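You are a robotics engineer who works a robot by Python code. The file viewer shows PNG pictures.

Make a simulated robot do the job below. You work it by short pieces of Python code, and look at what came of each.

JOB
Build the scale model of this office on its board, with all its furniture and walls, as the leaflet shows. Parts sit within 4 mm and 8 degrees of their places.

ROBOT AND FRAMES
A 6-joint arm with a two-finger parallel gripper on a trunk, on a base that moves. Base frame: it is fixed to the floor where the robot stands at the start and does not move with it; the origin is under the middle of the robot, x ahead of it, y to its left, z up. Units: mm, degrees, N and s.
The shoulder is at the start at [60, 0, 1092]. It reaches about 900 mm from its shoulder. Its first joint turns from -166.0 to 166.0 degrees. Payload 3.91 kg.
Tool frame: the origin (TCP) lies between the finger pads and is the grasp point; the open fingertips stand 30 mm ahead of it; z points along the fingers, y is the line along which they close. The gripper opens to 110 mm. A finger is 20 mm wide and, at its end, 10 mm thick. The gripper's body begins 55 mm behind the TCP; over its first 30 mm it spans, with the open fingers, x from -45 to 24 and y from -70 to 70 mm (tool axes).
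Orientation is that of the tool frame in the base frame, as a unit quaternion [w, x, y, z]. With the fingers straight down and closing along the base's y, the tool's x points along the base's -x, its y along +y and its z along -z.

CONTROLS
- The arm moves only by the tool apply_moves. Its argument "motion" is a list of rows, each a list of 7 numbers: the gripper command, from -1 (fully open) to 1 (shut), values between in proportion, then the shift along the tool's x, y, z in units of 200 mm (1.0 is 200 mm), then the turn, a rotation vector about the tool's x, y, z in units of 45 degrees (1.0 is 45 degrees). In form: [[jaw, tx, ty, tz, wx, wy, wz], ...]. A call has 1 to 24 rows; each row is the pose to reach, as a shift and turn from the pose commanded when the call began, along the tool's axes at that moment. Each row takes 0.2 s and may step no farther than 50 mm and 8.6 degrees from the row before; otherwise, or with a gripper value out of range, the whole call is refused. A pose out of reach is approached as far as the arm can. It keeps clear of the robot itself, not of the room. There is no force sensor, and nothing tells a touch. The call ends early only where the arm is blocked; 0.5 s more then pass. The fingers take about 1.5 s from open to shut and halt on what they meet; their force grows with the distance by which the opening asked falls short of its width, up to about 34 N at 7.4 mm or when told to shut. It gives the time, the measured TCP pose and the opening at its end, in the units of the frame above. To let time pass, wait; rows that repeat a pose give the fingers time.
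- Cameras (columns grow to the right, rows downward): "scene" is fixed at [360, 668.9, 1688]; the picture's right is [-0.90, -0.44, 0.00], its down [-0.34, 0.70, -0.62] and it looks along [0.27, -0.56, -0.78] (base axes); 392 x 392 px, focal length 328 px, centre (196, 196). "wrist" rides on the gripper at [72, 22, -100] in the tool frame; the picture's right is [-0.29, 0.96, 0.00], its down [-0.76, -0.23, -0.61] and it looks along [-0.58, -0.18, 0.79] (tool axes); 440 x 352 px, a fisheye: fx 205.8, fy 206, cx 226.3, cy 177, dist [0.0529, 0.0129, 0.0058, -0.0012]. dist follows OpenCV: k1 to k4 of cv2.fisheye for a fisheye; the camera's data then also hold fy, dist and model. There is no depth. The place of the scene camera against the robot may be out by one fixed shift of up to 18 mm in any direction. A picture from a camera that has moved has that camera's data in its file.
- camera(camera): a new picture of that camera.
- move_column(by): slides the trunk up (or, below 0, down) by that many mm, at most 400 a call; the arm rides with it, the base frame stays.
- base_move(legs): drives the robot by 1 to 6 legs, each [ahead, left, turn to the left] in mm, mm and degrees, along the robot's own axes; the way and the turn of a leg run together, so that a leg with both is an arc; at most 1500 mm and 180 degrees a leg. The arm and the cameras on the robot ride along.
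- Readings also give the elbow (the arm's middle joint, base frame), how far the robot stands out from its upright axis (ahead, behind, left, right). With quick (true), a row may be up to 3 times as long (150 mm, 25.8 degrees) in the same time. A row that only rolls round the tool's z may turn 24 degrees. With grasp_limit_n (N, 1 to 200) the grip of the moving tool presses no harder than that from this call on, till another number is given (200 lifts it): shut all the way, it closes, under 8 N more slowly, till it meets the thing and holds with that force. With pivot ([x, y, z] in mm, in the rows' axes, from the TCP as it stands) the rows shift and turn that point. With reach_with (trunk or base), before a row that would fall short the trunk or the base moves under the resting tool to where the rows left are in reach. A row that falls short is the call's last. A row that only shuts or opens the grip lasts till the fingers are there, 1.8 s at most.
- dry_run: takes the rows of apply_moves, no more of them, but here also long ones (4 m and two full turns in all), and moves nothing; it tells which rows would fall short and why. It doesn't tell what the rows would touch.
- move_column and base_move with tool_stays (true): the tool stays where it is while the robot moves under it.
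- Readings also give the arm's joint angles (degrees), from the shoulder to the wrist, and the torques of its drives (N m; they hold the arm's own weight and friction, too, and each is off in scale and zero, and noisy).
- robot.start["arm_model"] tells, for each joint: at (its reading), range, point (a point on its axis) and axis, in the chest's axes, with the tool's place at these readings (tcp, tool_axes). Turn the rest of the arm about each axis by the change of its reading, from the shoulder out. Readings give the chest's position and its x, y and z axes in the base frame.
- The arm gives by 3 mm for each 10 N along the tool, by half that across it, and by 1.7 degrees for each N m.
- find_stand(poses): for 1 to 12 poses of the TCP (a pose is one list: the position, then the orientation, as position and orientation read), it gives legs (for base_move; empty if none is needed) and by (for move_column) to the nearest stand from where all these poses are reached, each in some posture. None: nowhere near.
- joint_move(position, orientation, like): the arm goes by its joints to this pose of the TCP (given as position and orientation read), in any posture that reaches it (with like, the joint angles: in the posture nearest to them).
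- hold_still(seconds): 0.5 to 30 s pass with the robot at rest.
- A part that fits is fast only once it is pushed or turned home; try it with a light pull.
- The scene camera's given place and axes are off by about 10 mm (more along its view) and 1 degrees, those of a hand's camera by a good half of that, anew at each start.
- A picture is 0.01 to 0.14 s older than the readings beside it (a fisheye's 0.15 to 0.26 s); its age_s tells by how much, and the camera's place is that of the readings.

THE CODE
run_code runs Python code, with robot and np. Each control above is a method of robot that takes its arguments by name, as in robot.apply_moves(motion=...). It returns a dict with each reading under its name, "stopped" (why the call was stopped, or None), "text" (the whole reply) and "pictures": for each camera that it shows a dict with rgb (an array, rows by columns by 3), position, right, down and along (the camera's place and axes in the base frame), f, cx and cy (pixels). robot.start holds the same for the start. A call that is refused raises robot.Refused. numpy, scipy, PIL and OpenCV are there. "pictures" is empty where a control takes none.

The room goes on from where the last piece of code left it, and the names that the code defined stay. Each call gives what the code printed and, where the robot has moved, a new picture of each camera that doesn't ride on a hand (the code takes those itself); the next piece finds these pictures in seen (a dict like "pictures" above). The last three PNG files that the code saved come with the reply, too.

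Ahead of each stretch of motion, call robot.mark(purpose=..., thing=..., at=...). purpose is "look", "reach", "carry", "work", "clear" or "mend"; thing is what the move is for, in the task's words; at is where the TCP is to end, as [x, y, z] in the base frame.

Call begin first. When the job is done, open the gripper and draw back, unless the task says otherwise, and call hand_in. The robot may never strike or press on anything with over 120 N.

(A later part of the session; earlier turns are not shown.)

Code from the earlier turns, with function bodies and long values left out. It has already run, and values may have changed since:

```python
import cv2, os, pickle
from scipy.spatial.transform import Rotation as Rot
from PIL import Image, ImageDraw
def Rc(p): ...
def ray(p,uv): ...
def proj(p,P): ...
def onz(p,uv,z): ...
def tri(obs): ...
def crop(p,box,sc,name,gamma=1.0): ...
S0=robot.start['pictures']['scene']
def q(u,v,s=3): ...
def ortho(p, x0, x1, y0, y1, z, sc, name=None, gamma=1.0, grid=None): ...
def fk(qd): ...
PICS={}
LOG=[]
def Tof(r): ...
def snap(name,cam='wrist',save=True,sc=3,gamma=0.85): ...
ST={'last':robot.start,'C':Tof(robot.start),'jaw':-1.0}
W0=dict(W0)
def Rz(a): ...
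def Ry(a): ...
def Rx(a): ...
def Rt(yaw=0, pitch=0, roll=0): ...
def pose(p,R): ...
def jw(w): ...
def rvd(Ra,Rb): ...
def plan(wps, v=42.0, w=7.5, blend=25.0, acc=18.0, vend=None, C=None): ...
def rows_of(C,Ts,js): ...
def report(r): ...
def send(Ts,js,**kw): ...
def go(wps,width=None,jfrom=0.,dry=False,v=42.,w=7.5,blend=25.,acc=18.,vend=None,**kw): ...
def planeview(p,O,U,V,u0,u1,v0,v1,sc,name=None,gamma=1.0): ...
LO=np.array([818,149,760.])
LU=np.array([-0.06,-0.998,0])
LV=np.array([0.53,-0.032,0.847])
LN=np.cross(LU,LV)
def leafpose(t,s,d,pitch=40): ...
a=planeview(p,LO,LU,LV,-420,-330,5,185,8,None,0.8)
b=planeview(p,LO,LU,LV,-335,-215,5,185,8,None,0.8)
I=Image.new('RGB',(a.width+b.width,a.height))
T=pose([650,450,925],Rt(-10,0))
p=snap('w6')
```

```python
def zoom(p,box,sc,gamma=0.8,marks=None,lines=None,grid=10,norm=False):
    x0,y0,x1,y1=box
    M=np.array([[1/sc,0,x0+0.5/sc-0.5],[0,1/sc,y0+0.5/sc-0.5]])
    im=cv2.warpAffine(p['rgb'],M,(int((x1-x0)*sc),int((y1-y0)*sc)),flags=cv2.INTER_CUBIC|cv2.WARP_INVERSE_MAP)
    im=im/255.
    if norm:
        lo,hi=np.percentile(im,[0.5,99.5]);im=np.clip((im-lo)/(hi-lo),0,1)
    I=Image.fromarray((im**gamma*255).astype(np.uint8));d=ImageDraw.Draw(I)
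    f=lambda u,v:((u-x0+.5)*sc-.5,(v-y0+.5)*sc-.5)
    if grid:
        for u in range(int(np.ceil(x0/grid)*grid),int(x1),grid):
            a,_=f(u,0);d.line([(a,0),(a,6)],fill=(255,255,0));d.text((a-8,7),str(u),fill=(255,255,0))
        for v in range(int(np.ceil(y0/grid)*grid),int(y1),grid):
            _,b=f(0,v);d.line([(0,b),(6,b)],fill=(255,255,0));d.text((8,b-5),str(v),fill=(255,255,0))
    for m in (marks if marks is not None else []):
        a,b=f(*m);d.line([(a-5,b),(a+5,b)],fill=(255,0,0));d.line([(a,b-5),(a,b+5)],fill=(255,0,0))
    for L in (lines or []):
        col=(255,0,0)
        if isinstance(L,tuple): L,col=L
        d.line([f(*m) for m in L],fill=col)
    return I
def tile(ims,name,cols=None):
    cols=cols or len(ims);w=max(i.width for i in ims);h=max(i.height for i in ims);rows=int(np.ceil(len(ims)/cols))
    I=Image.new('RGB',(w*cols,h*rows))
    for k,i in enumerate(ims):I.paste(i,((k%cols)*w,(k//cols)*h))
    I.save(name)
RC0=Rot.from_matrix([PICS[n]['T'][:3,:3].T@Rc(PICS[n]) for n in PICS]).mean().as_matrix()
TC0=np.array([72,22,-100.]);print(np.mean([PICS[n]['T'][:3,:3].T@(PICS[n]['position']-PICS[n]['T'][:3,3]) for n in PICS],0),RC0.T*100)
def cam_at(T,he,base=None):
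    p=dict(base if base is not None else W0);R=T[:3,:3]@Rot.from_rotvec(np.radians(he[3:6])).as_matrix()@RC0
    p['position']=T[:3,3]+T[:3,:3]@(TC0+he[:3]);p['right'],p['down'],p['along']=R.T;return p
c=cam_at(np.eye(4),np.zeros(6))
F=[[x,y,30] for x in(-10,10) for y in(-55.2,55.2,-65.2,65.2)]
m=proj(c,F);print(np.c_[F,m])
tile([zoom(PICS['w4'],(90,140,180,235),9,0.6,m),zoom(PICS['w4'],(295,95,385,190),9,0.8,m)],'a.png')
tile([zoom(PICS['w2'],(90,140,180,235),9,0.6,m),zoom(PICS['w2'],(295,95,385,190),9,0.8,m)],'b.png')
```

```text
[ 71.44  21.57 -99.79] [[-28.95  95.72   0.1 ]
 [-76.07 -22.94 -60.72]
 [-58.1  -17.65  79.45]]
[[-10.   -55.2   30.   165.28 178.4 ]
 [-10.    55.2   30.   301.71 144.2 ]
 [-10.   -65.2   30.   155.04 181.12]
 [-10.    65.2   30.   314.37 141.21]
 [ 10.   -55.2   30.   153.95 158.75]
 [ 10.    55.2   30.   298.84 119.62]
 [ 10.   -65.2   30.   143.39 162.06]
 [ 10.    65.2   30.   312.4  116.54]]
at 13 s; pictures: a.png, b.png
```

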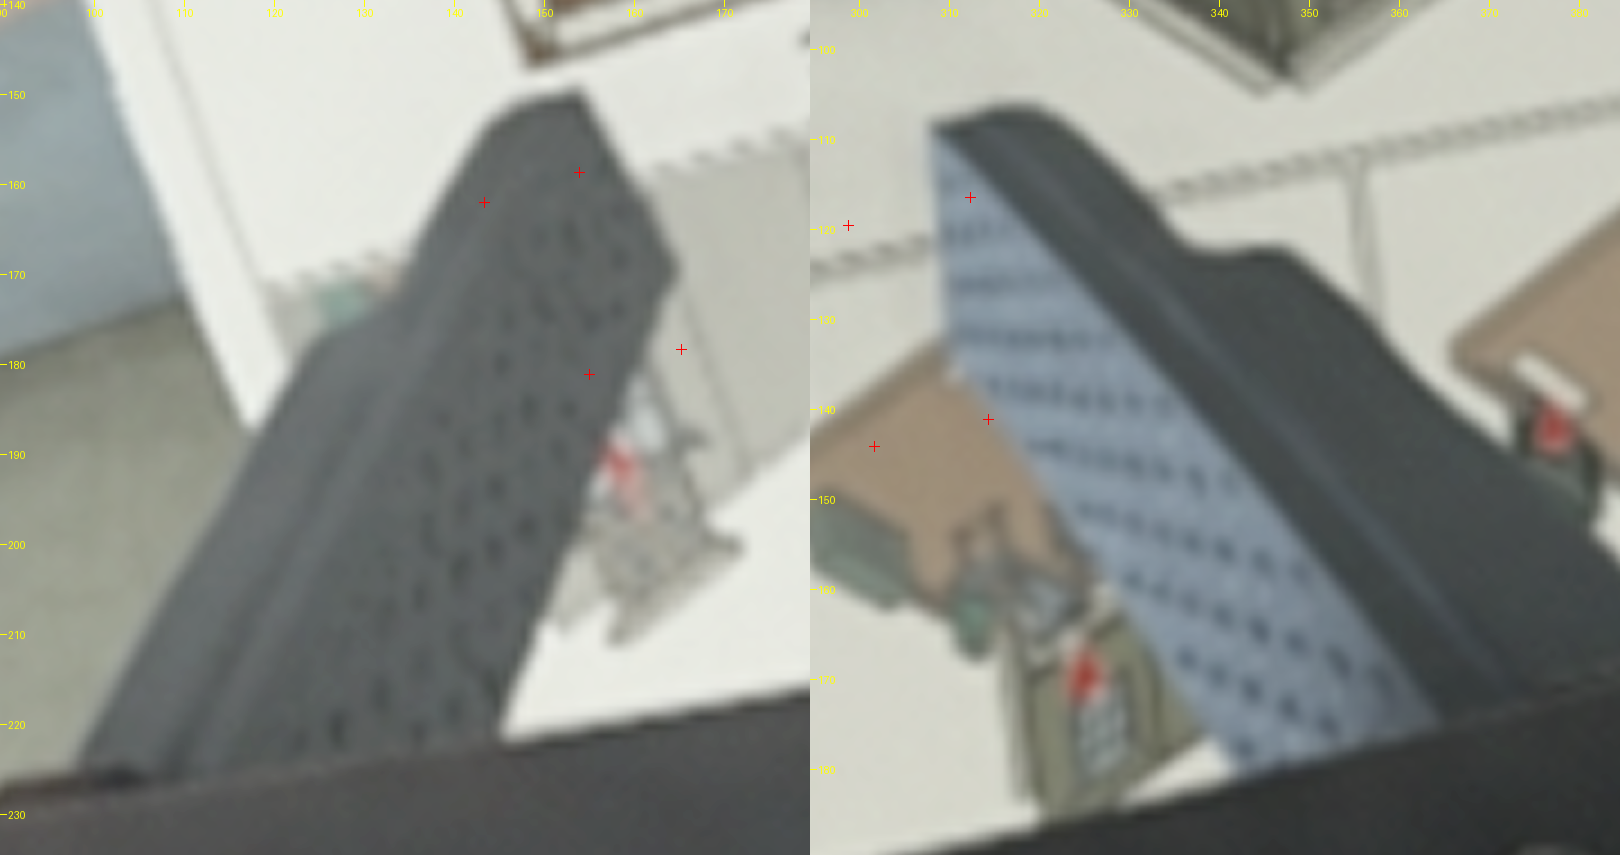

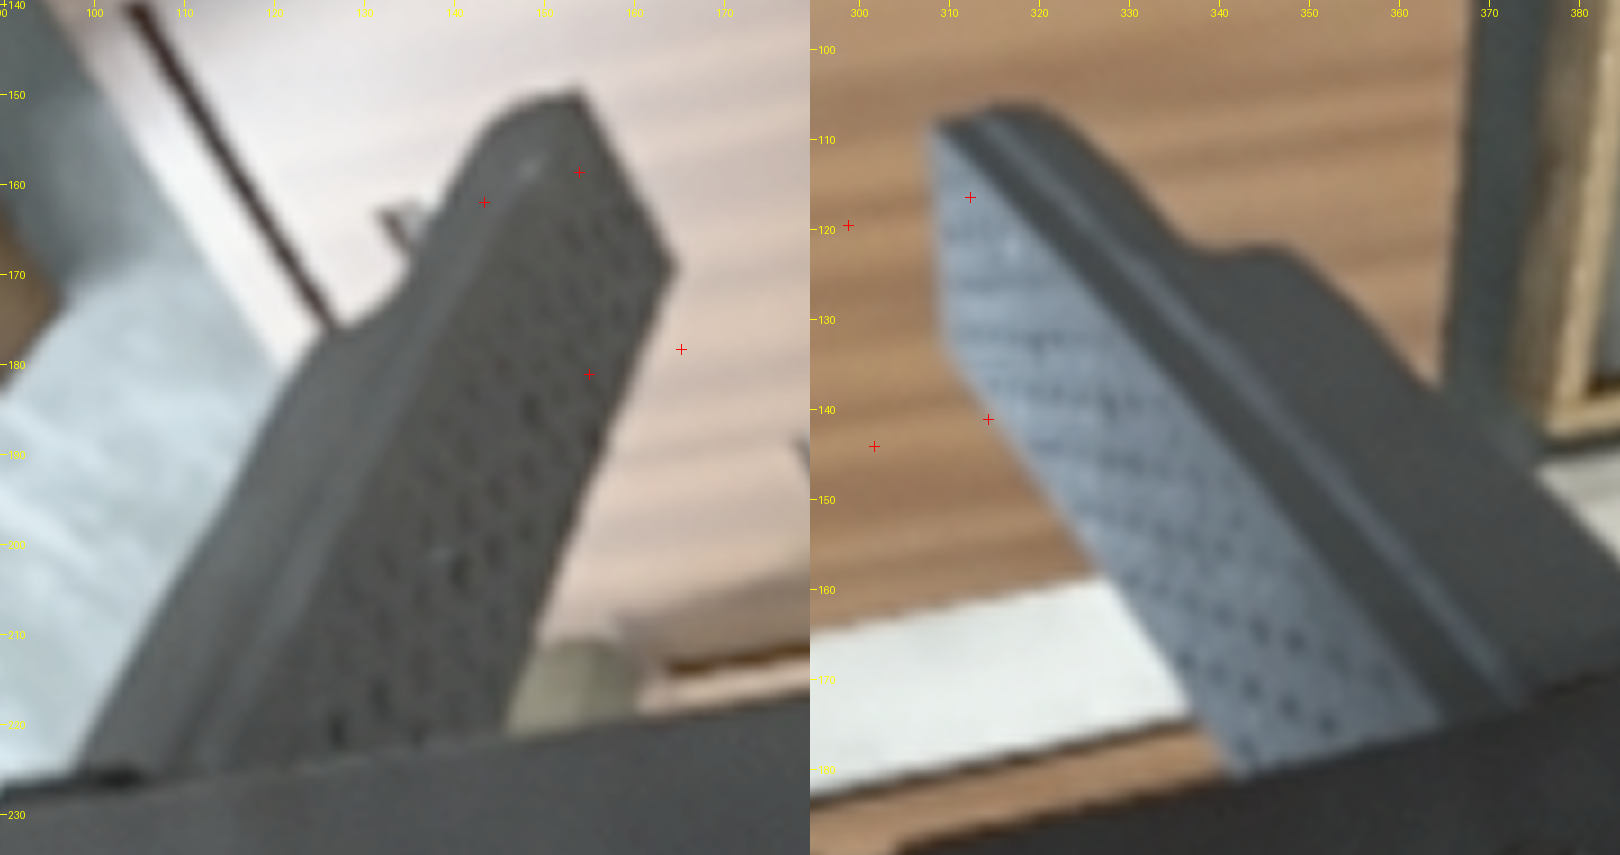

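```python
from scipy.optimize import least_squares
def fuse(p):
    # tool pose from the camera reading and from the TCP reading
    R1=Rc(p)@RC0.T;t1=p['position']-R1@TC0
    R=Rot.from_matrix([R1,p['T'][:3,:3]]).mean().as_matrix()
    return pose((p['position']-R@TC0+p['T'][:3,3])/2,R)
for n in PICS: PICS[n]['Tf']=fuse(PICS[n]);PICS[n]['Tb']=PICS[n]['Tf'].copy()
FO=[([10,-55.2,30],(154.0,149.0)),([-10,-55.2,30],(165.0,169.3)),([10,55.2,30],(307.6,108.2)),([-10,55.2,30],(309.3,133.3))]
FL=[([10,55.2],(364.8,174.8)),([-10,55.2],(341.5,180.5)),([-10,-55.2],(145.3,221.5))]
def fres(he):
    c=cam_at(np.eye(4),he);r=[(proj(c,P)[0]-uv)/0.5 for P,uv in FO]
    for xy,uv in FL:
        d=ray(c,uv)[0][:2];d=d/np.linalg.norm(d);v=np.array(xy)-c['position'][:2];r.append([(d[0]*v[1]-d[1]*v[0])/0.5])
    return np.concatenate(r)
s=least_squares(lambda h:np.r_[fres(h),h[:3]/6,h[3:]/0.5],np.zeros(6));HE=s.x;print(HE,fres(HE)*.5)
def cam(n):
    p=PICS[n]
    if p.get('model')!='fisheye':
        p=dict(p);p.update(SC);return p
    return cam_at(p['Tb'],HE,p)
SC={}
MASK=np.ones((352,440),np.uint8)*255
for poly in ([(0,240),(88,224),(200,208),(385,164),(400,163),(416,180),(440,215),(440,352),(0,352)],[(95,228),(122,175),(143,150),(155,146),(168,169),(148,225)],[(305,105),(322,103),(350,119),(395,168),(340,184),(306,134)]):
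    cv2.fillPoly(MASK,[np.array(poly)],0)
yy,xx=np.mgrid[:352,:440];MASK[np.hypot(xx-226.3,yy-177)>240]=0;MASK[:2]=0;MASK[:,:2]=0;MASK[:,-2:]=0
def gray(p): 
    if 'g' not in p: p['g']=cv2.cvtColor(p['rgb'],cv2.COLOR_RGB2GRAY).astype(np.float32)
    return p['g']
def patch(c,X,U,V,h,st):
    a=np.arange(-h,h+1)*st;uu,vv=np.meshgrid(a,a);P=X+uu.reshape(-1,1)*U+vv.reshape(-1,1)*V
    uv=proj(c,P).astype(np.float32);n=2*h+1;mx,my=uv[:,0].reshape(n,n),uv[:,1].reshape(n,n)
    ok=cv2.remap(MASK if c.get('model')=='fisheye' else np.full((392,392),255,np.uint8),mx,my,cv2.INTER_NEAREST)>0
    return cv2.remap(gray(c),mx,my,cv2.INTER_CUBIC),ok
def match(ca,cb,X,U,V,h=14,sr=14,st=0.6,thr=0.85):
    A,oa=patch(ca,X,U,V,h,st);B,ob=patch(cb,X,U,V,h+sr,st)
    if not oa.all(): return None
    m=cv2.matchTemplate(B,A,cv2.TM_CCOEFF_NORMED);j,i=np.unravel_index(m.argmax(),m.shape)
    if m[j,i]<thr or min(i,j)==0 or max(i,j)==2*sr or not ob[j:j+2*h+1,i:i+2*h+1].all(): return None
    g=np.array([m[j,i+1]-m[j,i-1],m[j+1,i]-m[j-1,i]])/2;xy=(m[j+1,i+1]+m[j-1,i-1]-m[j+1,i-1]-m[j-1,i+1])/4
    H=np.array([[m[j,i+1]+m[j,i-1]-2*m[j,i],xy],[xy,m[j+1,i]+m[j-1,i]-2*m[j,i]]]);ev=np.linalg.eigvalsh(-H)
    if ev[0]<0.08*ev[1]: return None
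    d=(np.array([i,j])-sr-np.linalg.solve(H,g))*st
    return proj(cb,X+d[0]*U+d[1]*V)[0]
for n in PICS: gray(PICS[n])
def leaf_tracks(O,U,V):
    out=[];cs={n:cam(n) for n in ['w3','w4','w5']}
    for u in np.arange(-410,0,14):
        for v in np.arange(15,260,14):
            X=O+u*U+v*V
            for a in ['w4','w3']:
                ob={b:match(cs[a],cs[b],X,U,V) for b in cs if b!=a};ob={k:x for k,x in ob.items() if x is not None}
                if ob: ob[a]=proj(cs[a],X)[0];out.append(ob);break
    return out
TL=leaf_tracks(LO,LU,LV);print(len(TL))
X=np.array([tri([(cam(k),v) for k,v in t.items()])[0] for t in TL]);print(np.percentile((X-LO)@LN,[5,25,50,75,95]))
tile([ortho(cam(n),470,880,-270,160,780,1.8,None,0.8,50) for n in ['w0','w1','w2']]+[ortho(S0,470,880,-270,160,780,1.8,None,0.8,50)],'a.png',2)
```

```text
[-8.19 -5.1   3.62  0.4  -0.38 -0.26] [-0.3  -0.51  0.43  0.42 -0.57 -0.56  0.23  0.76 -0.34  0.15 -0.27]
105
[-8.62 -7.82 -6.21 -3.61 -1.25]
at 13 s; pictures: a.png
```

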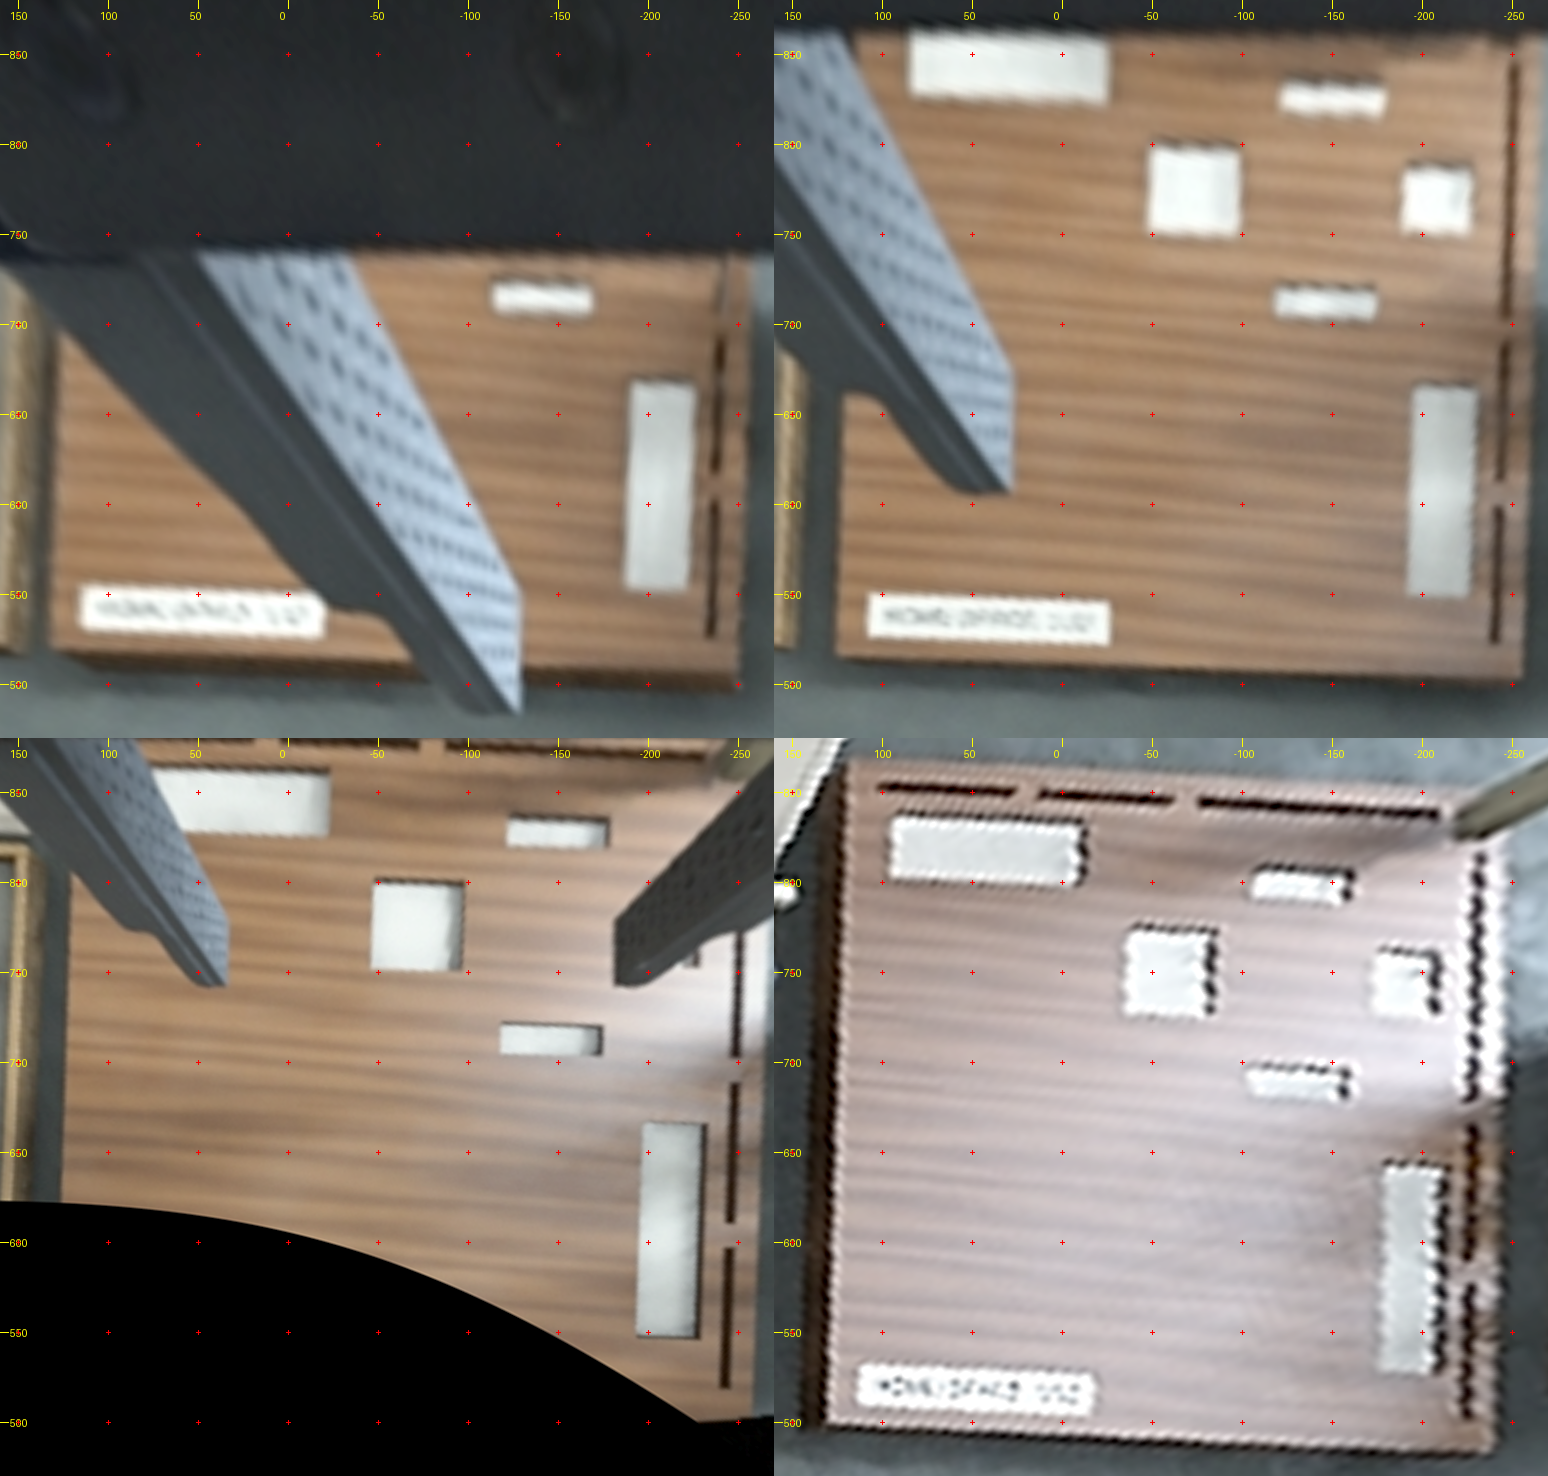

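```python
PICS['s0']=dict(S0);gray(PICS['s0'])
EX,EY,EZ=np.eye(3)
def tracks_at(pts,names,U=EX,V=EY,h=12,sr=14,st=0.9,thr=0.85):
    out=[];cs={n:cam(n) for n in names}
    for X in pts:
        X=np.array(X,float)
        for a in names:
            if not patch(cs[a],X,U,V,h,st)[1].all(): continue
            ob={b:match(cs[a],cs[b],X,U,V,h,sr,st,thr) for b in cs if b!=a};ob={k:x for k,x in ob.items() if x is not None}
            if ob: ob[a]=proj(cs[a],X)[0];out.append(ob)
            break
    return out
BP=[(667,-197),(667,-229),(547,-194),(547,-227),(721,-118),(705,-118),(720,-173),(705,-173),(800,-47),(752,-46),(800,-97),(752,-97),(835,-122),(821,-122),(834,-177),(820,-177),(826,-23),(862,-23),(827,85),(603,-244),(696,-248),(520,-242),(550,107),(526,107),(546,-26),(523,-26),(514,124),(503,-255),(788,-190),(752,-190),(788,-227),(752,-227)]
TB=tracks_at([(x,y,780) for x,y in BP],['w2','w1','w0']);print(len(TB),[len(t) for t in TB])
def bundle(groups,names,extra=None,sp=0.6,sr=0.08,verbose=True):
    # groups: list of (tracks,sigma,plane) ; plane None | 'z:name' shared height
    global HE
    from scipy.sparse import lil_matrix
    trs=[(t,sg,pl) for T_,sg,pl in groups for t in T_];zs=sorted({pl for _,_,pl in trs if pl})
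    X0=np.array([tri([(cam(k),v) for k,v in t.items()])[0] for t,_,_ in trs]);n=len(names)
    z0=[np.median([X0[i,2] for i,(t,_,pl) in enumerate(trs) if pl==z]) for z in zs]
    ob={k:([i for i,(t,_,_) in enumerate(trs) if k in t]) for k in names}
    uv={k:np.array([trs[i][0][k] for i in ob[k]]).reshape(-1,2) for k in names};sg={k:np.array([trs[i][1] for i in ob[k]]) for k in names}
    zi=[(i,zs.index(pl)) for i,(_,_,pl) in enumerate(trs) if pl];o=6+6*n+len(zs)
    def Tk(k,d): 
        T=PICS[k]['Tf'];return pose(T[:3,3]+d[:3],Rot.from_rotvec(np.radians(d[3:])).as_matrix()@T[:3,:3])
    def res(x):
        he=x[:6];D=x[6:6+6*n].reshape(n,6);Z=x[6+6*n:o];X=x[o:].reshape(-1,3)
        r=[fres(he),he[:3]/7,he[3:]/0.55,(D/np.array([sp]*3+[sr]*3)).ravel()]
        for j,k in enumerate(names):
            if ob[k]:
                e=(proj(cam_at(Tk(k,D[j]),he),X[ob[k]])-uv[k])/sg[k][:,None];r.append((e/np.sqrt(np.sqrt(1+(e**2).sum(1)/4))[:,None]).ravel())
        r.append(np.array([(X[i,2]-Z[j])/0.5 for i,j in zi]));return np.concatenate(r)
    x0=np.r_[HE,np.zeros(6*n),z0,X0.ravel()];m=len(res(x0));S=lil_matrix((m,len(x0)),dtype=int);S[:,:o]=1
    a=len(fres(HE))+6+6*n
    for k in names:
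        for i in ob[k]: S[a:a+2,o+3*i:o+3*i+3]=1;a+=2
    for i,j in zi: S[a,o+3*i+2]=1;a+=1
    from scipy.optimize._numdiff import approx_derivative,group_columns
    g=group_columns(S);x=x0
    for it in range(12):
        J=approx_derivative(res,x,sparsity=(S,g),method='2-point',abs_step=1e-4).toarray();H=J.T@J;dx=-np.linalg.solve(H+1e-6*np.eye(len(x)),J.T@res(x));x=x+dx
        if np.abs(dx[:o]).max()<0.005:break
    cov=np.linalg.inv(H);HE=x[:6].copy();D=x[6:6+6*n].reshape(n,6)
    for j,k in enumerate(names): PICS[k]['Tb']=Tk(k,D[j])
    X=x[o:].reshape(-1,3)
    print('HE',HE,'sd',np.sqrt(np.diag(cov))[:6],'fingers',fres(HE)*.5);print(dict(zip(zs,x[6+6*n:o].round(2))),np.sqrt(np.diag(cov))[6+6*n:o])
    if verbose:
        for j,k in enumerate(names): print(k,D[j],len(ob[k]),np.median(np.linalg.norm(proj(cam(k),X[ob[k]])-uv[k],axis=1)).round(2) if ob[k] else '')
    return X
X=bundle([(TL,0.3,None),(TB,0.4,'board')],['w0','w1','w2','w3','w4','w5','w6'])
XL=X[:len(TL)];c=XL.mean(0);nrm=np.linalg.svd(XL-c)[2][2];print(c,nrm*100,((XL-c)@nrm).std())
```

```text
13 [3, 2, 2, 2, 2, 2, 2, 2, 2, 2, 2, 2, 2]
HE [-8.07 -4.91  3.8   0.54 -0.45 -0.34] sd [0.4  0.37 0.48 0.12 0.16 0.11] fingers [-0.32 -0.72  0.38  0.22 -0.4  -0.43  0.33  0.9  -0.17  0.29 -0.13]
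{'board': np.float64(785.95)} [1.37]
w0 [-0.05 -0.64 -0.2  -0.1   0.01 -0.02] 6 0.19
w1 [ 0.49  0.83  0.21  0.1  -0.06  0.04] 13 0.23
w2 [-0.44 -0.18 -0.01  0.    0.02 -0.04] 8 0.14
w3 [-1.2  -0.29 -1.43 -0.07  0.06  0.02] 52 0.05
w4 [ 1.09 -0.52  0.85 -0.04 -0.04 -0.08] 75 0.06
w5 [0.1  0.81 0.58 0.06 0.   0.07] 102 0.06
w6 [0. 0. 0. 0. 0. 0.] 0 
[905.28 357.4  867.08] [-85.27   4.21  52.08] 2.30906706818453
at 13 s; pictures: none, as the robot has not moved
```

```python
d=(XL-c)@nrm;g=np.abs(d-np.median(d))<2;c=XL[g].mean(0);nrm=np.linalg.svd(XL[g]-c)[2][2];print(g.sum(),((XL[g]-c)@nrm).std(),nrm*100)
TL=[t for t,k in zip(TL,g) if k]
def o2w(n,x,y,z): return proj(cam(n) if isinstance(n,str) else n,[x,y,z])[0]
# sockets' middles as read off the plan views (wrist, scene)
pairs=[('w2',(713,-146),(690,-131)),('w2',(776,-72),(750,-60)),('w2',(828,-150),(799,-133)),('w2',(607,-212),(586,-194)),('w2',(604,-245),(584,-226)),('w2',(696,-248),(672,-228)),('w1',(536,41),(518,48)),('w1',(514,124),(498,132)),('w1',(503,-255),(484,-239)),('w2',(875,-79),(846,-68))]
PW=[onz(cam(n),o2w(n,*a,780),786)[0] for n,a,b in pairs];PU=[o2w(S0,*b,780) for n,a,b in pairs]
def scam(x):
    R=Rot.from_rotvec(np.radians(x[3:6])).as_matrix()@Rc(S0);return dict(position=S0['position']+x[:3],right=R[:,0],down=R[:,1],along=R[:,2])
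def fit_scene(PW,PU,sg=0.5):
    global SC
    s=least_squares(lambda x:np.r_[((proj({**S0,**scam(x)},PW)-PU)/sg).ravel(),x[:3]/15,x[3:]/1.],np.zeros(6),loss='soft_l1');SC=scam(s.x)
    print(s.x,np.abs(proj(cam('s0'),PW)-PU).mean());return s.x
fit_scene(PW,PU)
cs=cam('s0');k=0
for t in TL[::2]:
    Xk=tri([(cam(a),b) for a,b in t.items()])[0];a=list(t)[-1]
    m=match(cam(a),cs,Xk,LU,LV,12,14,1.5,0.8)
    if m is not None: PW.append(Xk);PU.append(m);k+=1
print(k);fit_scene(PW,PU)
tile([ortho(cam(n),500,720,150,640,768,2.4,None,0.7,50) for n in ['w1','w6','s0']],'a.png',1)
```

```text
95 0.19629411866398974 [-86.57   3.5   49.94]
[-1.67 -1.53 12.11 -0.23 -0.59  0.63] 0.1734235556605171
36
[ 5.75  1.63 -3.32 -0.76 -0.62  0.32] 0.1809720660123826
at 13 s; pictures: a.png
```

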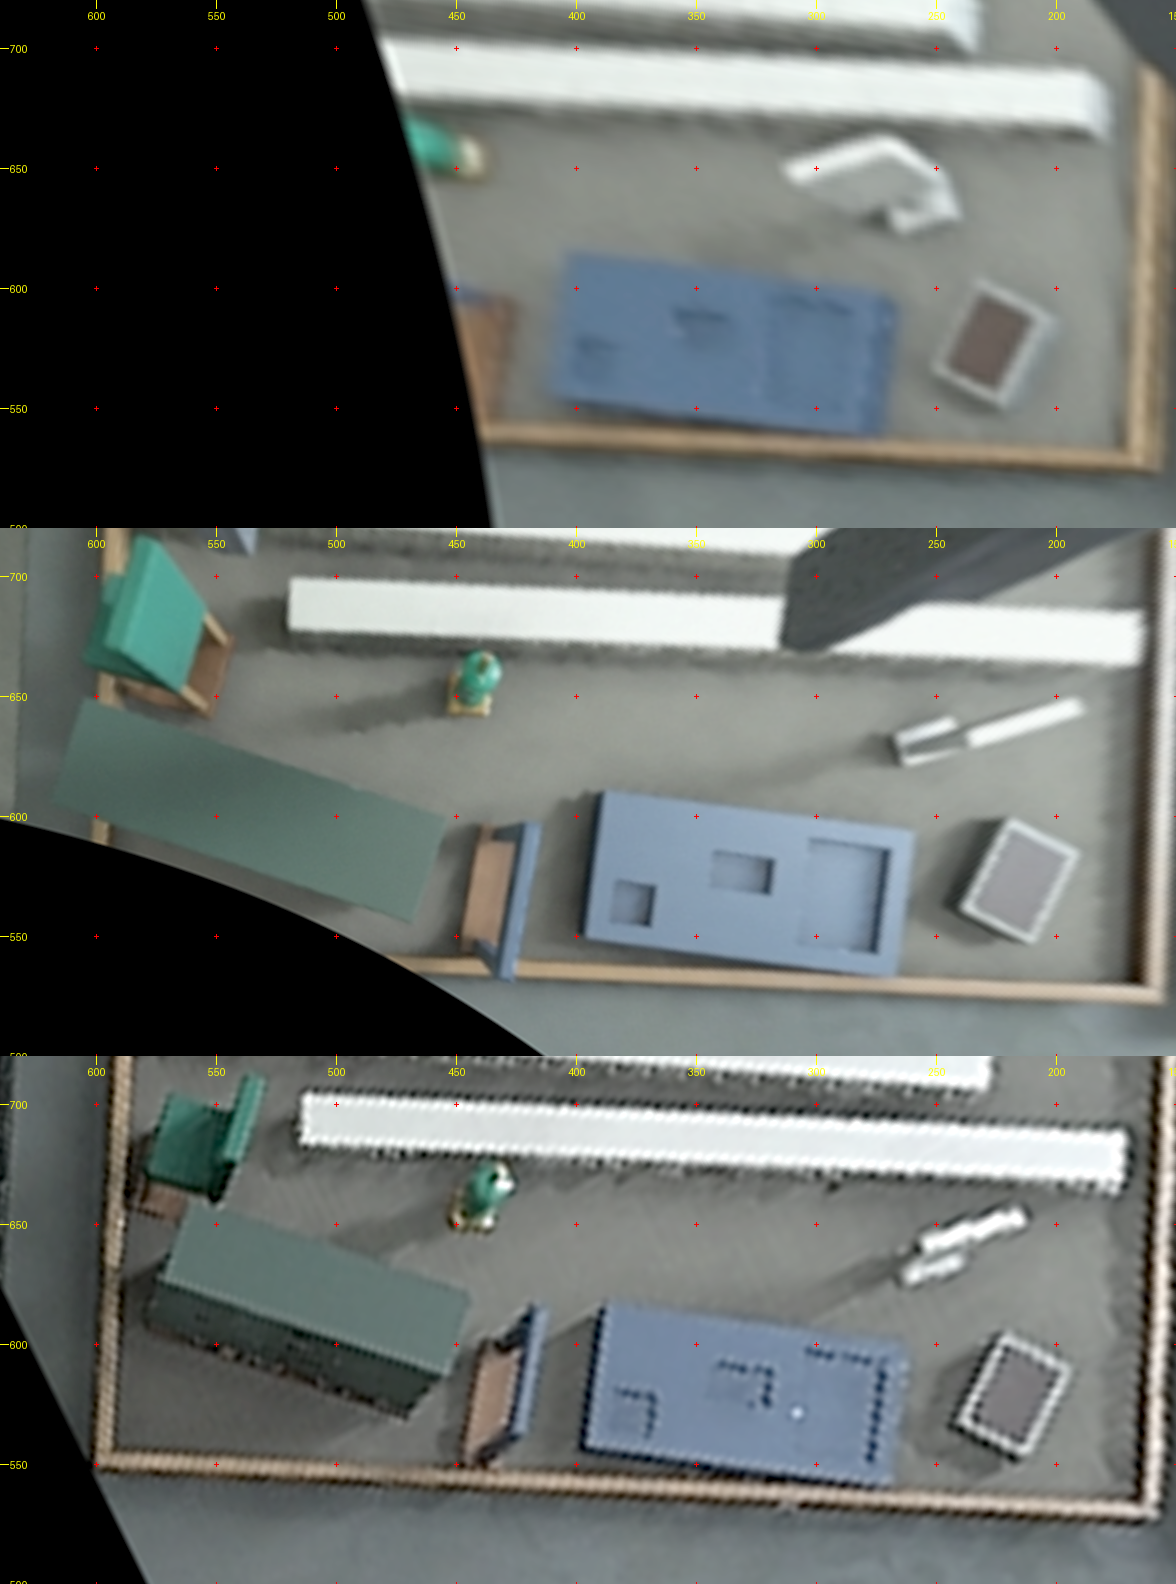

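```python
def shot(name,save=True):
    p=snap(name,save=save);p['Tf']=fuse(p);p['Tb']=p['Tf'].copy();p['C']=ST['C'].copy();gray(p);return p
def rebase(a=1.0):
    # take the fused readings as the pose that is commanded now
    T=list(PICS.values())[-1]['Tf'];C=ST['C']
    ST['C']=pose(C[:3,3]+a*(T[:3,3]-C[:3,3]),C[:3,:3]@Rot.from_rotvec(np.radians(a*rvd(C[:3,:3],T[:3,:3]))).as_matrix())
T=PICS['w6']['Tf'];print(T[:3,3]-ST['C'][:3,3],ST['C'][:3,:3]@rvd(ST['C'][:3,:3],T[:3,:3]))
ST['C']=pose(ST['C'][:3,3]+[-2,0.3,0.3],Rz(0.1)@ST['C'][:3,:3])
r=go(pose([571,438,890],Rt(80.4)),width=80)
p=shot('w7');print(p['Tf'][:3,3]-ST['C'][:3,3],ST['C'][:3,:3]@rvd(ST['C'][:3,:3],p['Tf'][:3,:3]))
```

```text
[-3.04  0.23  0.13] [ 0.07 -0.16  0.27]
t 16.0 pos [570.9, 439.8, 889.9] err [-0.1  1.8 -0.1] rot [-0.18 -0.15 -0.06] w 79.8 stop None 
   q [-35.8, 49.6, 0.0, 84.3, -0.3, 45.9, -44.2] tq [0.28, -17.94, -0.29, -5.32, -0.05, 0.07, 0.03] chest [123.3, 158.6, 1092.8]
[1.   1.73 0.66] [-0.14 -0.14 -0.05]
at 16 s; pictures: scene, w7.png
```

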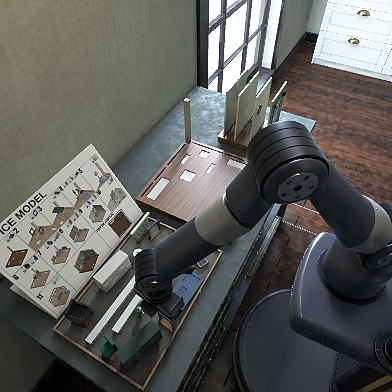

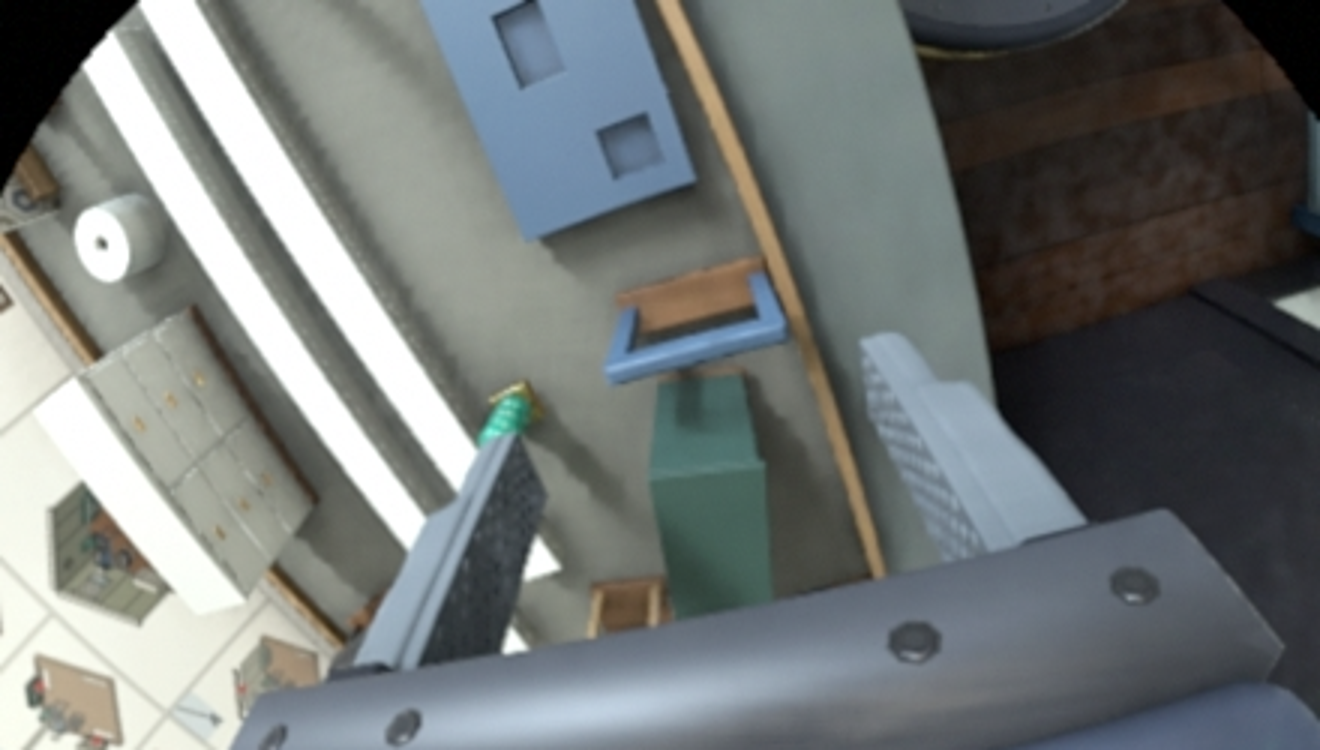

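```python
MASKS={}
def mask_for(width):
    k=round(width)
    if k not in MASKS:
        M=np.ones((352,440),np.uint8)*255
        cv2.fillPoly(M,[np.array([(0,240),(88,224),(200,208),(385,164),(400,163),(416,180),(440,215),(440,352),(0,352)])],0)
        c=cam_at(np.eye(4),HE)
        for s in(-1,1):
            for (t,z0,z1) in((10.5,-60,30.5),(17,-60,12)):
                P=[[x,s*(width/2+y),z] for x in(-10.5,10.5) for y in(-.5,t) for z in np.linspace(z0,z1,8)]
                cv2.fillConvexPoly(M,cv2.convexHull(proj(c,P).round().astype(np.int32)),0)
        M=cv2.erode(M,np.ones((3,3),np.uint8));M[np.hypot(xx-226.3,yy-177)>240]=0;M[:2]=0;M[:,:2]=0;M[:,-2:]=0;MASKS[k]=M
    return MASKS[k]
def cmask(c): return mask_for(c['width']) if c.get('model')=='fisheye' else np.full((392,392),255,np.uint8)
def patch(c,X,U,V,h,st):
    a=np.arange(-h,h+1)*st;uu,vv=np.meshgrid(a,a);P=X+uu.reshape(-1,1)*U+vv.reshape(-1,1)*V
    uv=proj(c,P).astype(np.float32);n=2*h+1;mx,my=uv[:,0].reshape(n,n),uv[:,1].reshape(n,n)
    return cv2.remap(gray(c),mx,my,cv2.INTER_CUBIC),cv2.remap(cmask(c),mx,my,cv2.INTER_NEAREST)>0
tile([zoom(PICS['w7'],(135,0,275,135),6),zoom(PICS['w6'],(70,0,210,135),6)],'a.png')
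for n,a,b in [('desk c1',(175.5,79.5),(170.5,88.5)),('desk c2',(231.5,60),(150.5,43.5)),('bar',(203,126),(184,68.5)),('shelf',(216.5,158),(214,55))]:
    print(n,tri([(cam('w7'),a),(cam('w6'),b)]))
```

```text
desk c1 (array([608.39, 392.04, 779.58]), [0.5, 0.5])
desk c2 (array([551.35, 400.31, 779.39]), [0.0, 0.0])
bar (array([593.23, 431.71, 832.01]), [0.4, 0.4])
shelf (array([595.31, 461.  , 837.98]), [0.1, 0.1])
at 16 s; pictures: a.png
```

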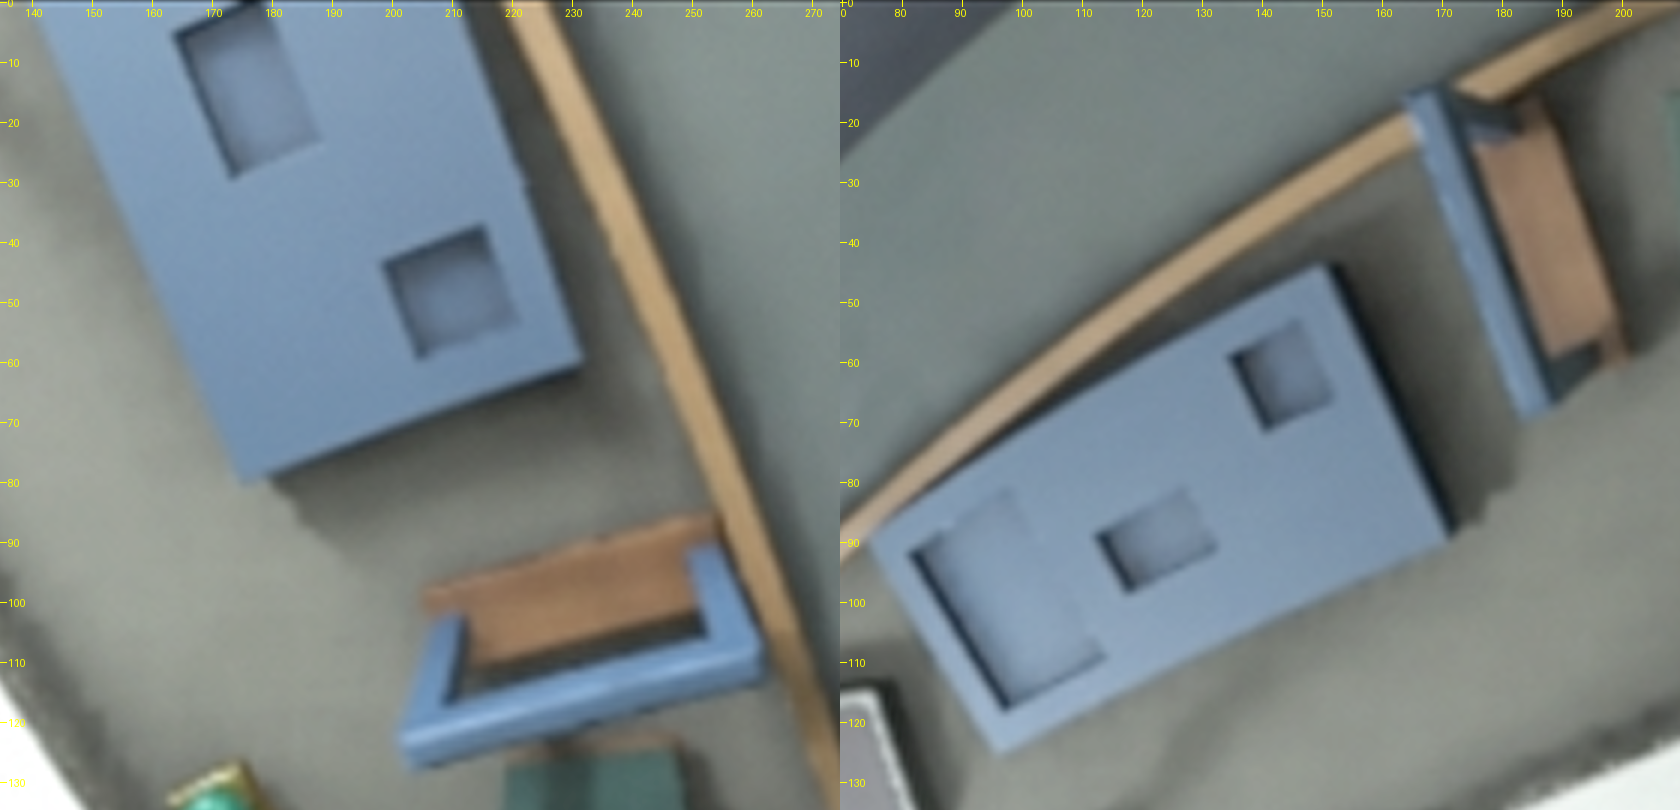

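```python
c6=cam('w6')
TD=tracks_at(onz(c6,[(134.5,59),(141,71),(151.5,66),(146,53),(112.5,89),(118,98),(132,90),(150.5,44)],779.5),['w7','w6'],h=10,sr=8,st=0.5,thr=0.8);print(len(TD))
XL=np.array([tri([(cam(a),b) for a,b in t.items()])[0] for t in TL]);c=XL.mean(0);LN=np.linalg.svd(XL-c)[2][2];LN*=np.sign(LN[2]);LU=np.cross([0,0,1],LN);LU/=np.linalg.norm(LU);LV=np.cross(LN,LU);print(LU,LV)
for n in ['w7','w2']:
    k=0
    for t,Xk in zip(TL,XL):
        a=list(t)[-1];m=match(cam(a),cam(n),Xk,LU,LV,12,8,1.0,0.85)
        if m is not None: t[n]=m;k+=1
    print(n,k)
NAMES=['w0','w1','w2','w3','w4','w5','w6','w7']
X=bundle([(TL,0.3,None),(TB,0.4,'board'),(TD,0.5,'desk')],NAMES)
def boxes_edges(B):
    E=[]
    for b in B:
        lo,hi=np.array(b[0::2],float),np.array(b[1::2],float)
        for ax in range(3):
            o=[i for i in range(3) if i!=ax]
            for s0 in(0,1):
                for s1 in(0,1):
                    a=lo.copy();a[o[0]]=(lo,hi)[s0][o[0]];a[o[1]]=(lo,hi)[s1][o[1]];e=a.copy();e[ax]=hi[ax];E.append((a,e))
    return np.array(E)
def visible(B,P,o,eps=0.15):
    vis=np.ones(len(P),bool);d=o-P;d=d/np.linalg.norm(d,axis=1)[:,None];d[np.abs(d)<1e-9]=1e-9
    for b in B:
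        lo,hi=np.array(b[0::2])+eps,np.array(b[1::2])-eps;t0=(lo-P)/d;t1=(hi-P)/d
        tn=np.minimum(t0,t1).max(1);tf=np.maximum(t0,t1).min(1);vis&=~((tf>tn)&(tf>0))
    return vis
def PT(x,y,z,yaw,rx=0,ry=0): return pose([x,y,z],Rz(yaw)@Rx(rx)@Ry(ry))
def tf(T,P): return np.atleast_2d(P)@T[:3,:3].T+T[:3,3]
inv=np.linalg.inv
def samples(T,B,E,c,step=1.5):
    ii=[];tt=[]
    for i,(a,b) in enumerate(E):
        L=np.linalg.norm(np.diff(proj(c,tf(T,[a,b])),axis=0));n=int(L/step)
        if L<5: continue
        m=min(2./L,.4);t=np.linspace(m,1-m,max(n-2,1));ii+=[i]*len(t);tt+=list(t)
    ii=np.array(ii,int);tt=np.array(tt);P=E[ii,0]+(E[ii,1]-E[ii,0])*tt[:,None]
    v=visible(B,P,tf(inv(T),c['position'])[0]);uv=proj(c,tf(T,P));M=cmask(c);u=uv.round().astype(int)
    v&=(u[:,0]>=0)&(u[:,1]>=0)&(u[:,0]<M.shape[1])&(u[:,1]<M.shape[0]);u[~v]=0;v&=M[u[:,1],u[:,0]]>0
    return ii[v],tt[v]
def unpack(m):
    T,B=m[0],m[1];E=np.array(m[2],float) if len(m)>2 else boxes_edges(B);return T,B,E
def wire(c,m,col=(255,0,0)):
    T,B,E=unpack(m);out=[];o=tf(inv(T),c['position'])[0]
    for a,b in E:
        P=a+(b-a)*np.linspace(0,1,41)[:,None];v=visible(B,P,o);uv=proj(c,tf(T,P))
        for k in range(0,40,2):
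            if v[k] and v[k+1]: out.append((uv[k:k+2],col))
    return out
def show(cs,ms,name='a.png',size=760,pad=12,gamma=0.8,cols=None,norm=False):
    ims=[]
    if not isinstance(ms,list): ms=[ms]
    for c in cs:
        if isinstance(c,str): c=cam(c)
        uv=np.vstack([proj(c,tf(m[0],unpack(m)[2].reshape(-1,3))) for m in ms]);lo,hi=uv.min(0)-pad,uv.max(0)+pad;s=int(max(hi-lo));ce=((lo+hi)/2-s/2).astype(int)
        L=[];
        for m,col in zip(ms,[(255,0,0),(0,255,0),(255,255,0),(0,255,255),(255,0,255)]*4): L+=wire(c,m,col)
        ims.append(zoom(c,(ce[0],ce[1],ce[0]+s,ce[1]+s),size/s,gamma,lines=L,norm=norm))
    tile(ims,name,cols)
def fit(model,par,free,cs,srs=(2.5,2,1.5,1.2,1.2),gmin=4.,prior=None,quiet=False):
    par=dict(par);cs=[cam(c) if isinstance(c,str) else c for c in cs];x0=np.array([par[k] for k in free],float);x=x0.copy()
    ps=np.array([(prior or {}).get(k,5.) for k in free])
    mk=lambda x:unpack(model({**par,**dict(zip(free,x))}))
    for sr in srs:
        T,B,E=mk(x);O=[]
        for c in cs:
            ii,tt=samples(T,B,E,c)
            if len(ii)==0: continue
            P=E[ii,0]+(E[ii,1]-E[ii,0])*tt[:,None];uv=proj(c,tf(T,P));tg=proj(c,tf(T,P+(E[ii,1]-E[ii,0])*0.001))-uv;tg/=np.linalg.norm(tg,axis=1)[:,None];nn=np.c_[-tg[:,1],tg[:,0]]
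            s=np.arange(-sr-.5,sr+.51,0.1);im=c['rgb'].astype(np.float32);pr=0
            for a in(-1,0,1):
                G=(uv[:,None]+nn[:,None]*s[None,:,None]+a*tg[:,None]).astype(np.float32);pr=pr+cv2.remap(im,G[...,0],G[...,1],cv2.INTER_CUBIC)/3
            g=np.linalg.norm(pr[:,10:]-pr[:,:-10],axis=2);s=s[5:-5];k=g.argmax(1);gm=g.max(1);ok=(k>0)&(k<len(s)-1)&(gm>gmin)
            O.append((c,ii[ok],tt[ok],uv[ok]+nn[ok]*s[k[ok],None],nn[ok],np.minimum(1,gm[ok]/25)**.5))
        def res(x):
            T,B,E=mk(x);return np.concatenate([((proj(c,tf(T,E[ii,0]+(E[ii,1]-E[ii,0])*tt[:,None]))-u)*nn).sum(1)*w/0.3 for c,ii,tt,u,nn,w in O]+[(x-x0)/ps*3])
        s_=least_squares(res,x,loss='soft_l1');x=s_.x
    par.update(zip(free,map(float,x)));sd=np.sqrt(np.diag(inv(s_.jac.T@s_.jac)))*3
    if not quiet: print(' '.join(f'{k}={par[k]:.2f}({d:.2f})' for k,d in zip(free,sd)),'n',[len(o[1]) for o in O],'res',np.median(np.abs(s_.fun))*.3)
    return par
def Tp(p): return PT(p['x'],p['y'],p['z'],p['yaw'],p.get('rx',0),p.get('ry',0))
def legm(p):
    L,t,H,b=p['L']/2,p['t']/2,p['H'],p['b'];o=p['o']
    return Tp(p),[(-p['PL']/2,p['PL']/2,-p['PW']/2,p['PW']/2,0,p['h']),(-L,L,o-t,o+t,H-b,H),(-L,-L+b,o-t,o+t,p['h'],H-b),(L-b,L,o-t,o+t,p['h'],H-b)]
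legB=dict(x=571,y=437,z=766,yaw=-9,PL=54,PW=16,h=3,L=50,t=5,H=66,b=5,o=0)
show(['w7','w6'],legm(legB))
```

```text
6
[-0.04 -1.    0.  ] [ 0.5  -0.02  0.87]
w7 11
w2 0
HE [-7.94 -4.11  3.39  0.8  -0.41 -0.23] sd [0.38 0.32 0.44 0.1  0.14 0.09] fingers [ 0.06 -0.79  0.73  0.05 -0.63 -0.32  0.17  0.96  0.25  0.61 -0.14]
{'board': np.float64(785.92), 'desk': np.float64(780.79)} [1.36 2.05]
w0 [-0.13 -0.47 -0.05 -0.06  0.02 -0.  ] 6 0.19
w1 [ 0.47  1.01  0.15  0.12 -0.06  0.06] 13 0.37
w2 [-0.34 -0.54 -0.1  -0.01  0.01 -0.04] 8 0.18
w3 [-1.69 -0.28 -1.53 -0.04  0.08  0.04] 50 0.04
w4 [ 0.58 -0.49  0.44 -0.05 -0.01 -0.02] 67 0.05
w5 [ 0.42  1.6  -0.16  0.07 -0.01  0.06] 92 0.06
w6 [ 0.72 -0.36  0.11 -0.02 -0.03  0.02] 6 0.15
w7 [-0.03 -0.47  1.13 -0.02 -0.11 -0.08] 17 0.12
at 16 s; pictures: a.png
```

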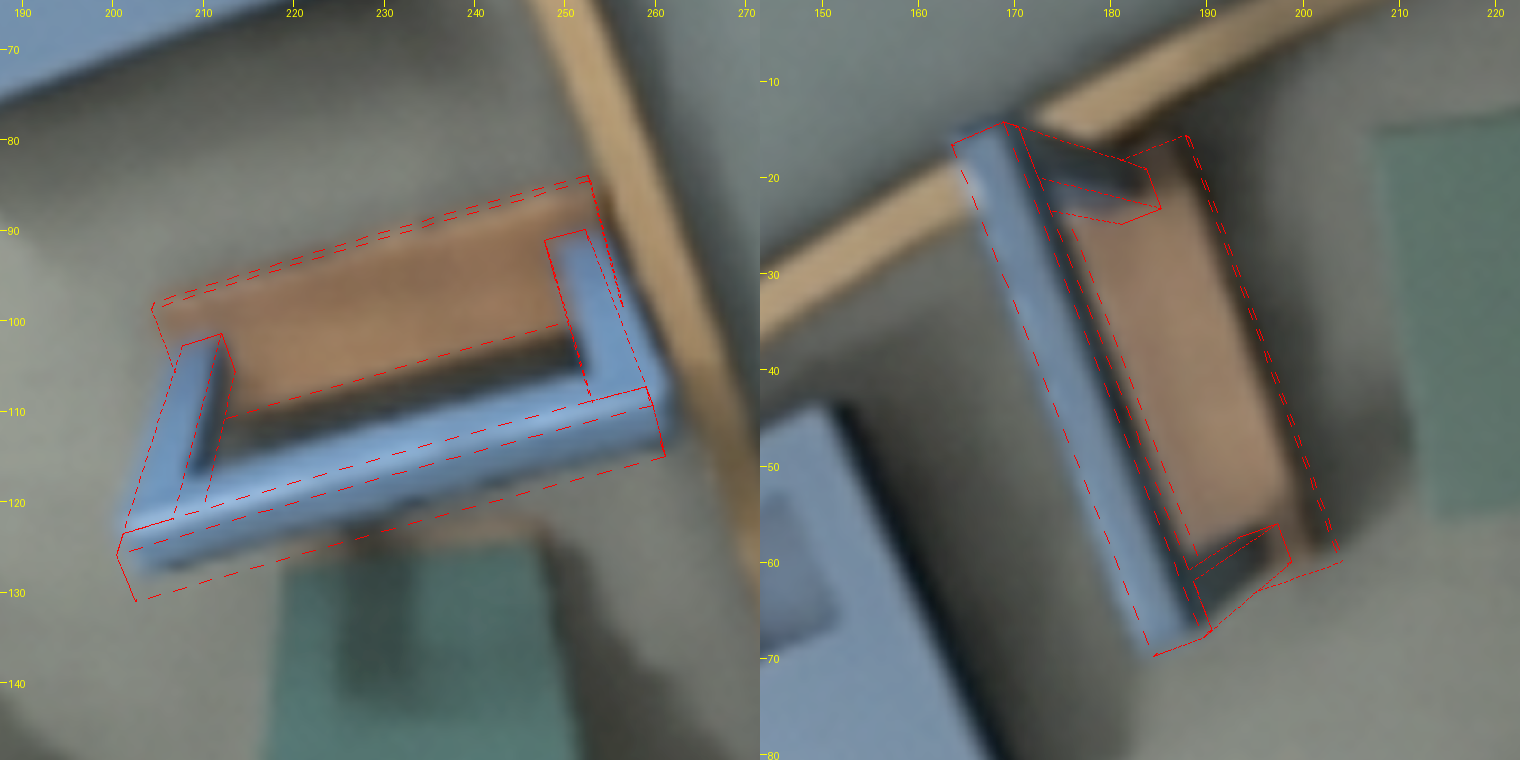

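```python
legB.update(x=570.3,y=436.3,H=63,L=52,h=4,PW=15)
legB=fit(legm,legB,['x','y','yaw','z','L','H','PL','PW','t','b'],['w7','w6'],prior=dict(t=1,b=1))
show(['w7','w6'],legm(legB))
def rect(x0,x1,y0,y1,z): 
    P=[(x0,y0,z),(x1,y0,z),(x1,y1,z),(x0,y1,z)];return [(P[i],P[(i+1)%4]) for i in range(4)]
def sockm(p): return Tp(p),[],rect(-p['a']/2,p['a']/2,-p['b']/2,p['b']/2,0)
ZB=786.
SK={}
for n,(x,y,a,b) in dict(legN=(713,-146,18,56),legF=(828,-150,18,56),arm=(776,-72,50,51),shelf=(607,-212,120,36)).items():
    P=onz(cam('w2'),o2w('w2',x,y,780),ZB)[0]
    SK[n]=fit(sockm,dict(x=P[0],y=P[1],z=ZB,yaw=-2,a=a*.975,b=b*.975),['x','y','yaw','a','b'],['w2'],srs=(3,2,1.5))
show(['w2'],[sockm(v) for v in SK.values()],'b.png',size=1400)
```

```text
x=569.97(0.16) y=436.24(0.08) yaw=-10.31(0.25) z=770.03(0.61) L=51.12(0.52) H=61.92(0.65) PL=53.66(1.16) PW=14.97(0.27) t=4.30(0.17) b=5.40(0.30) n [236, 217] res 0.284287785514745
x=709.67(0.24) y=-145.82(0.43) yaw=-1.24(0.90) a=15.30(0.44) b=55.91(0.86) n [59] res 0.1185349071427167
x=822.05(0.34) y=-148.68(2.00) yaw=-1.42(1.37) a=13.04(0.67) b=54.37(3.75) n [43] res 0.12234586289868411
x=770.95(0.23) y=-73.20(0.23) yaw=-1.91(0.73) a=46.25(0.46) b=50.22(0.45) n [78] res 0.07904201854252227
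x=606.57(0.31) y=-209.40(0.13) yaw=-2.03(0.23) a=114.99(0.61) b=31.80(0.26) n [139] res 0.06912918643168797
at 16 s; pictures: a.png, b.png
```

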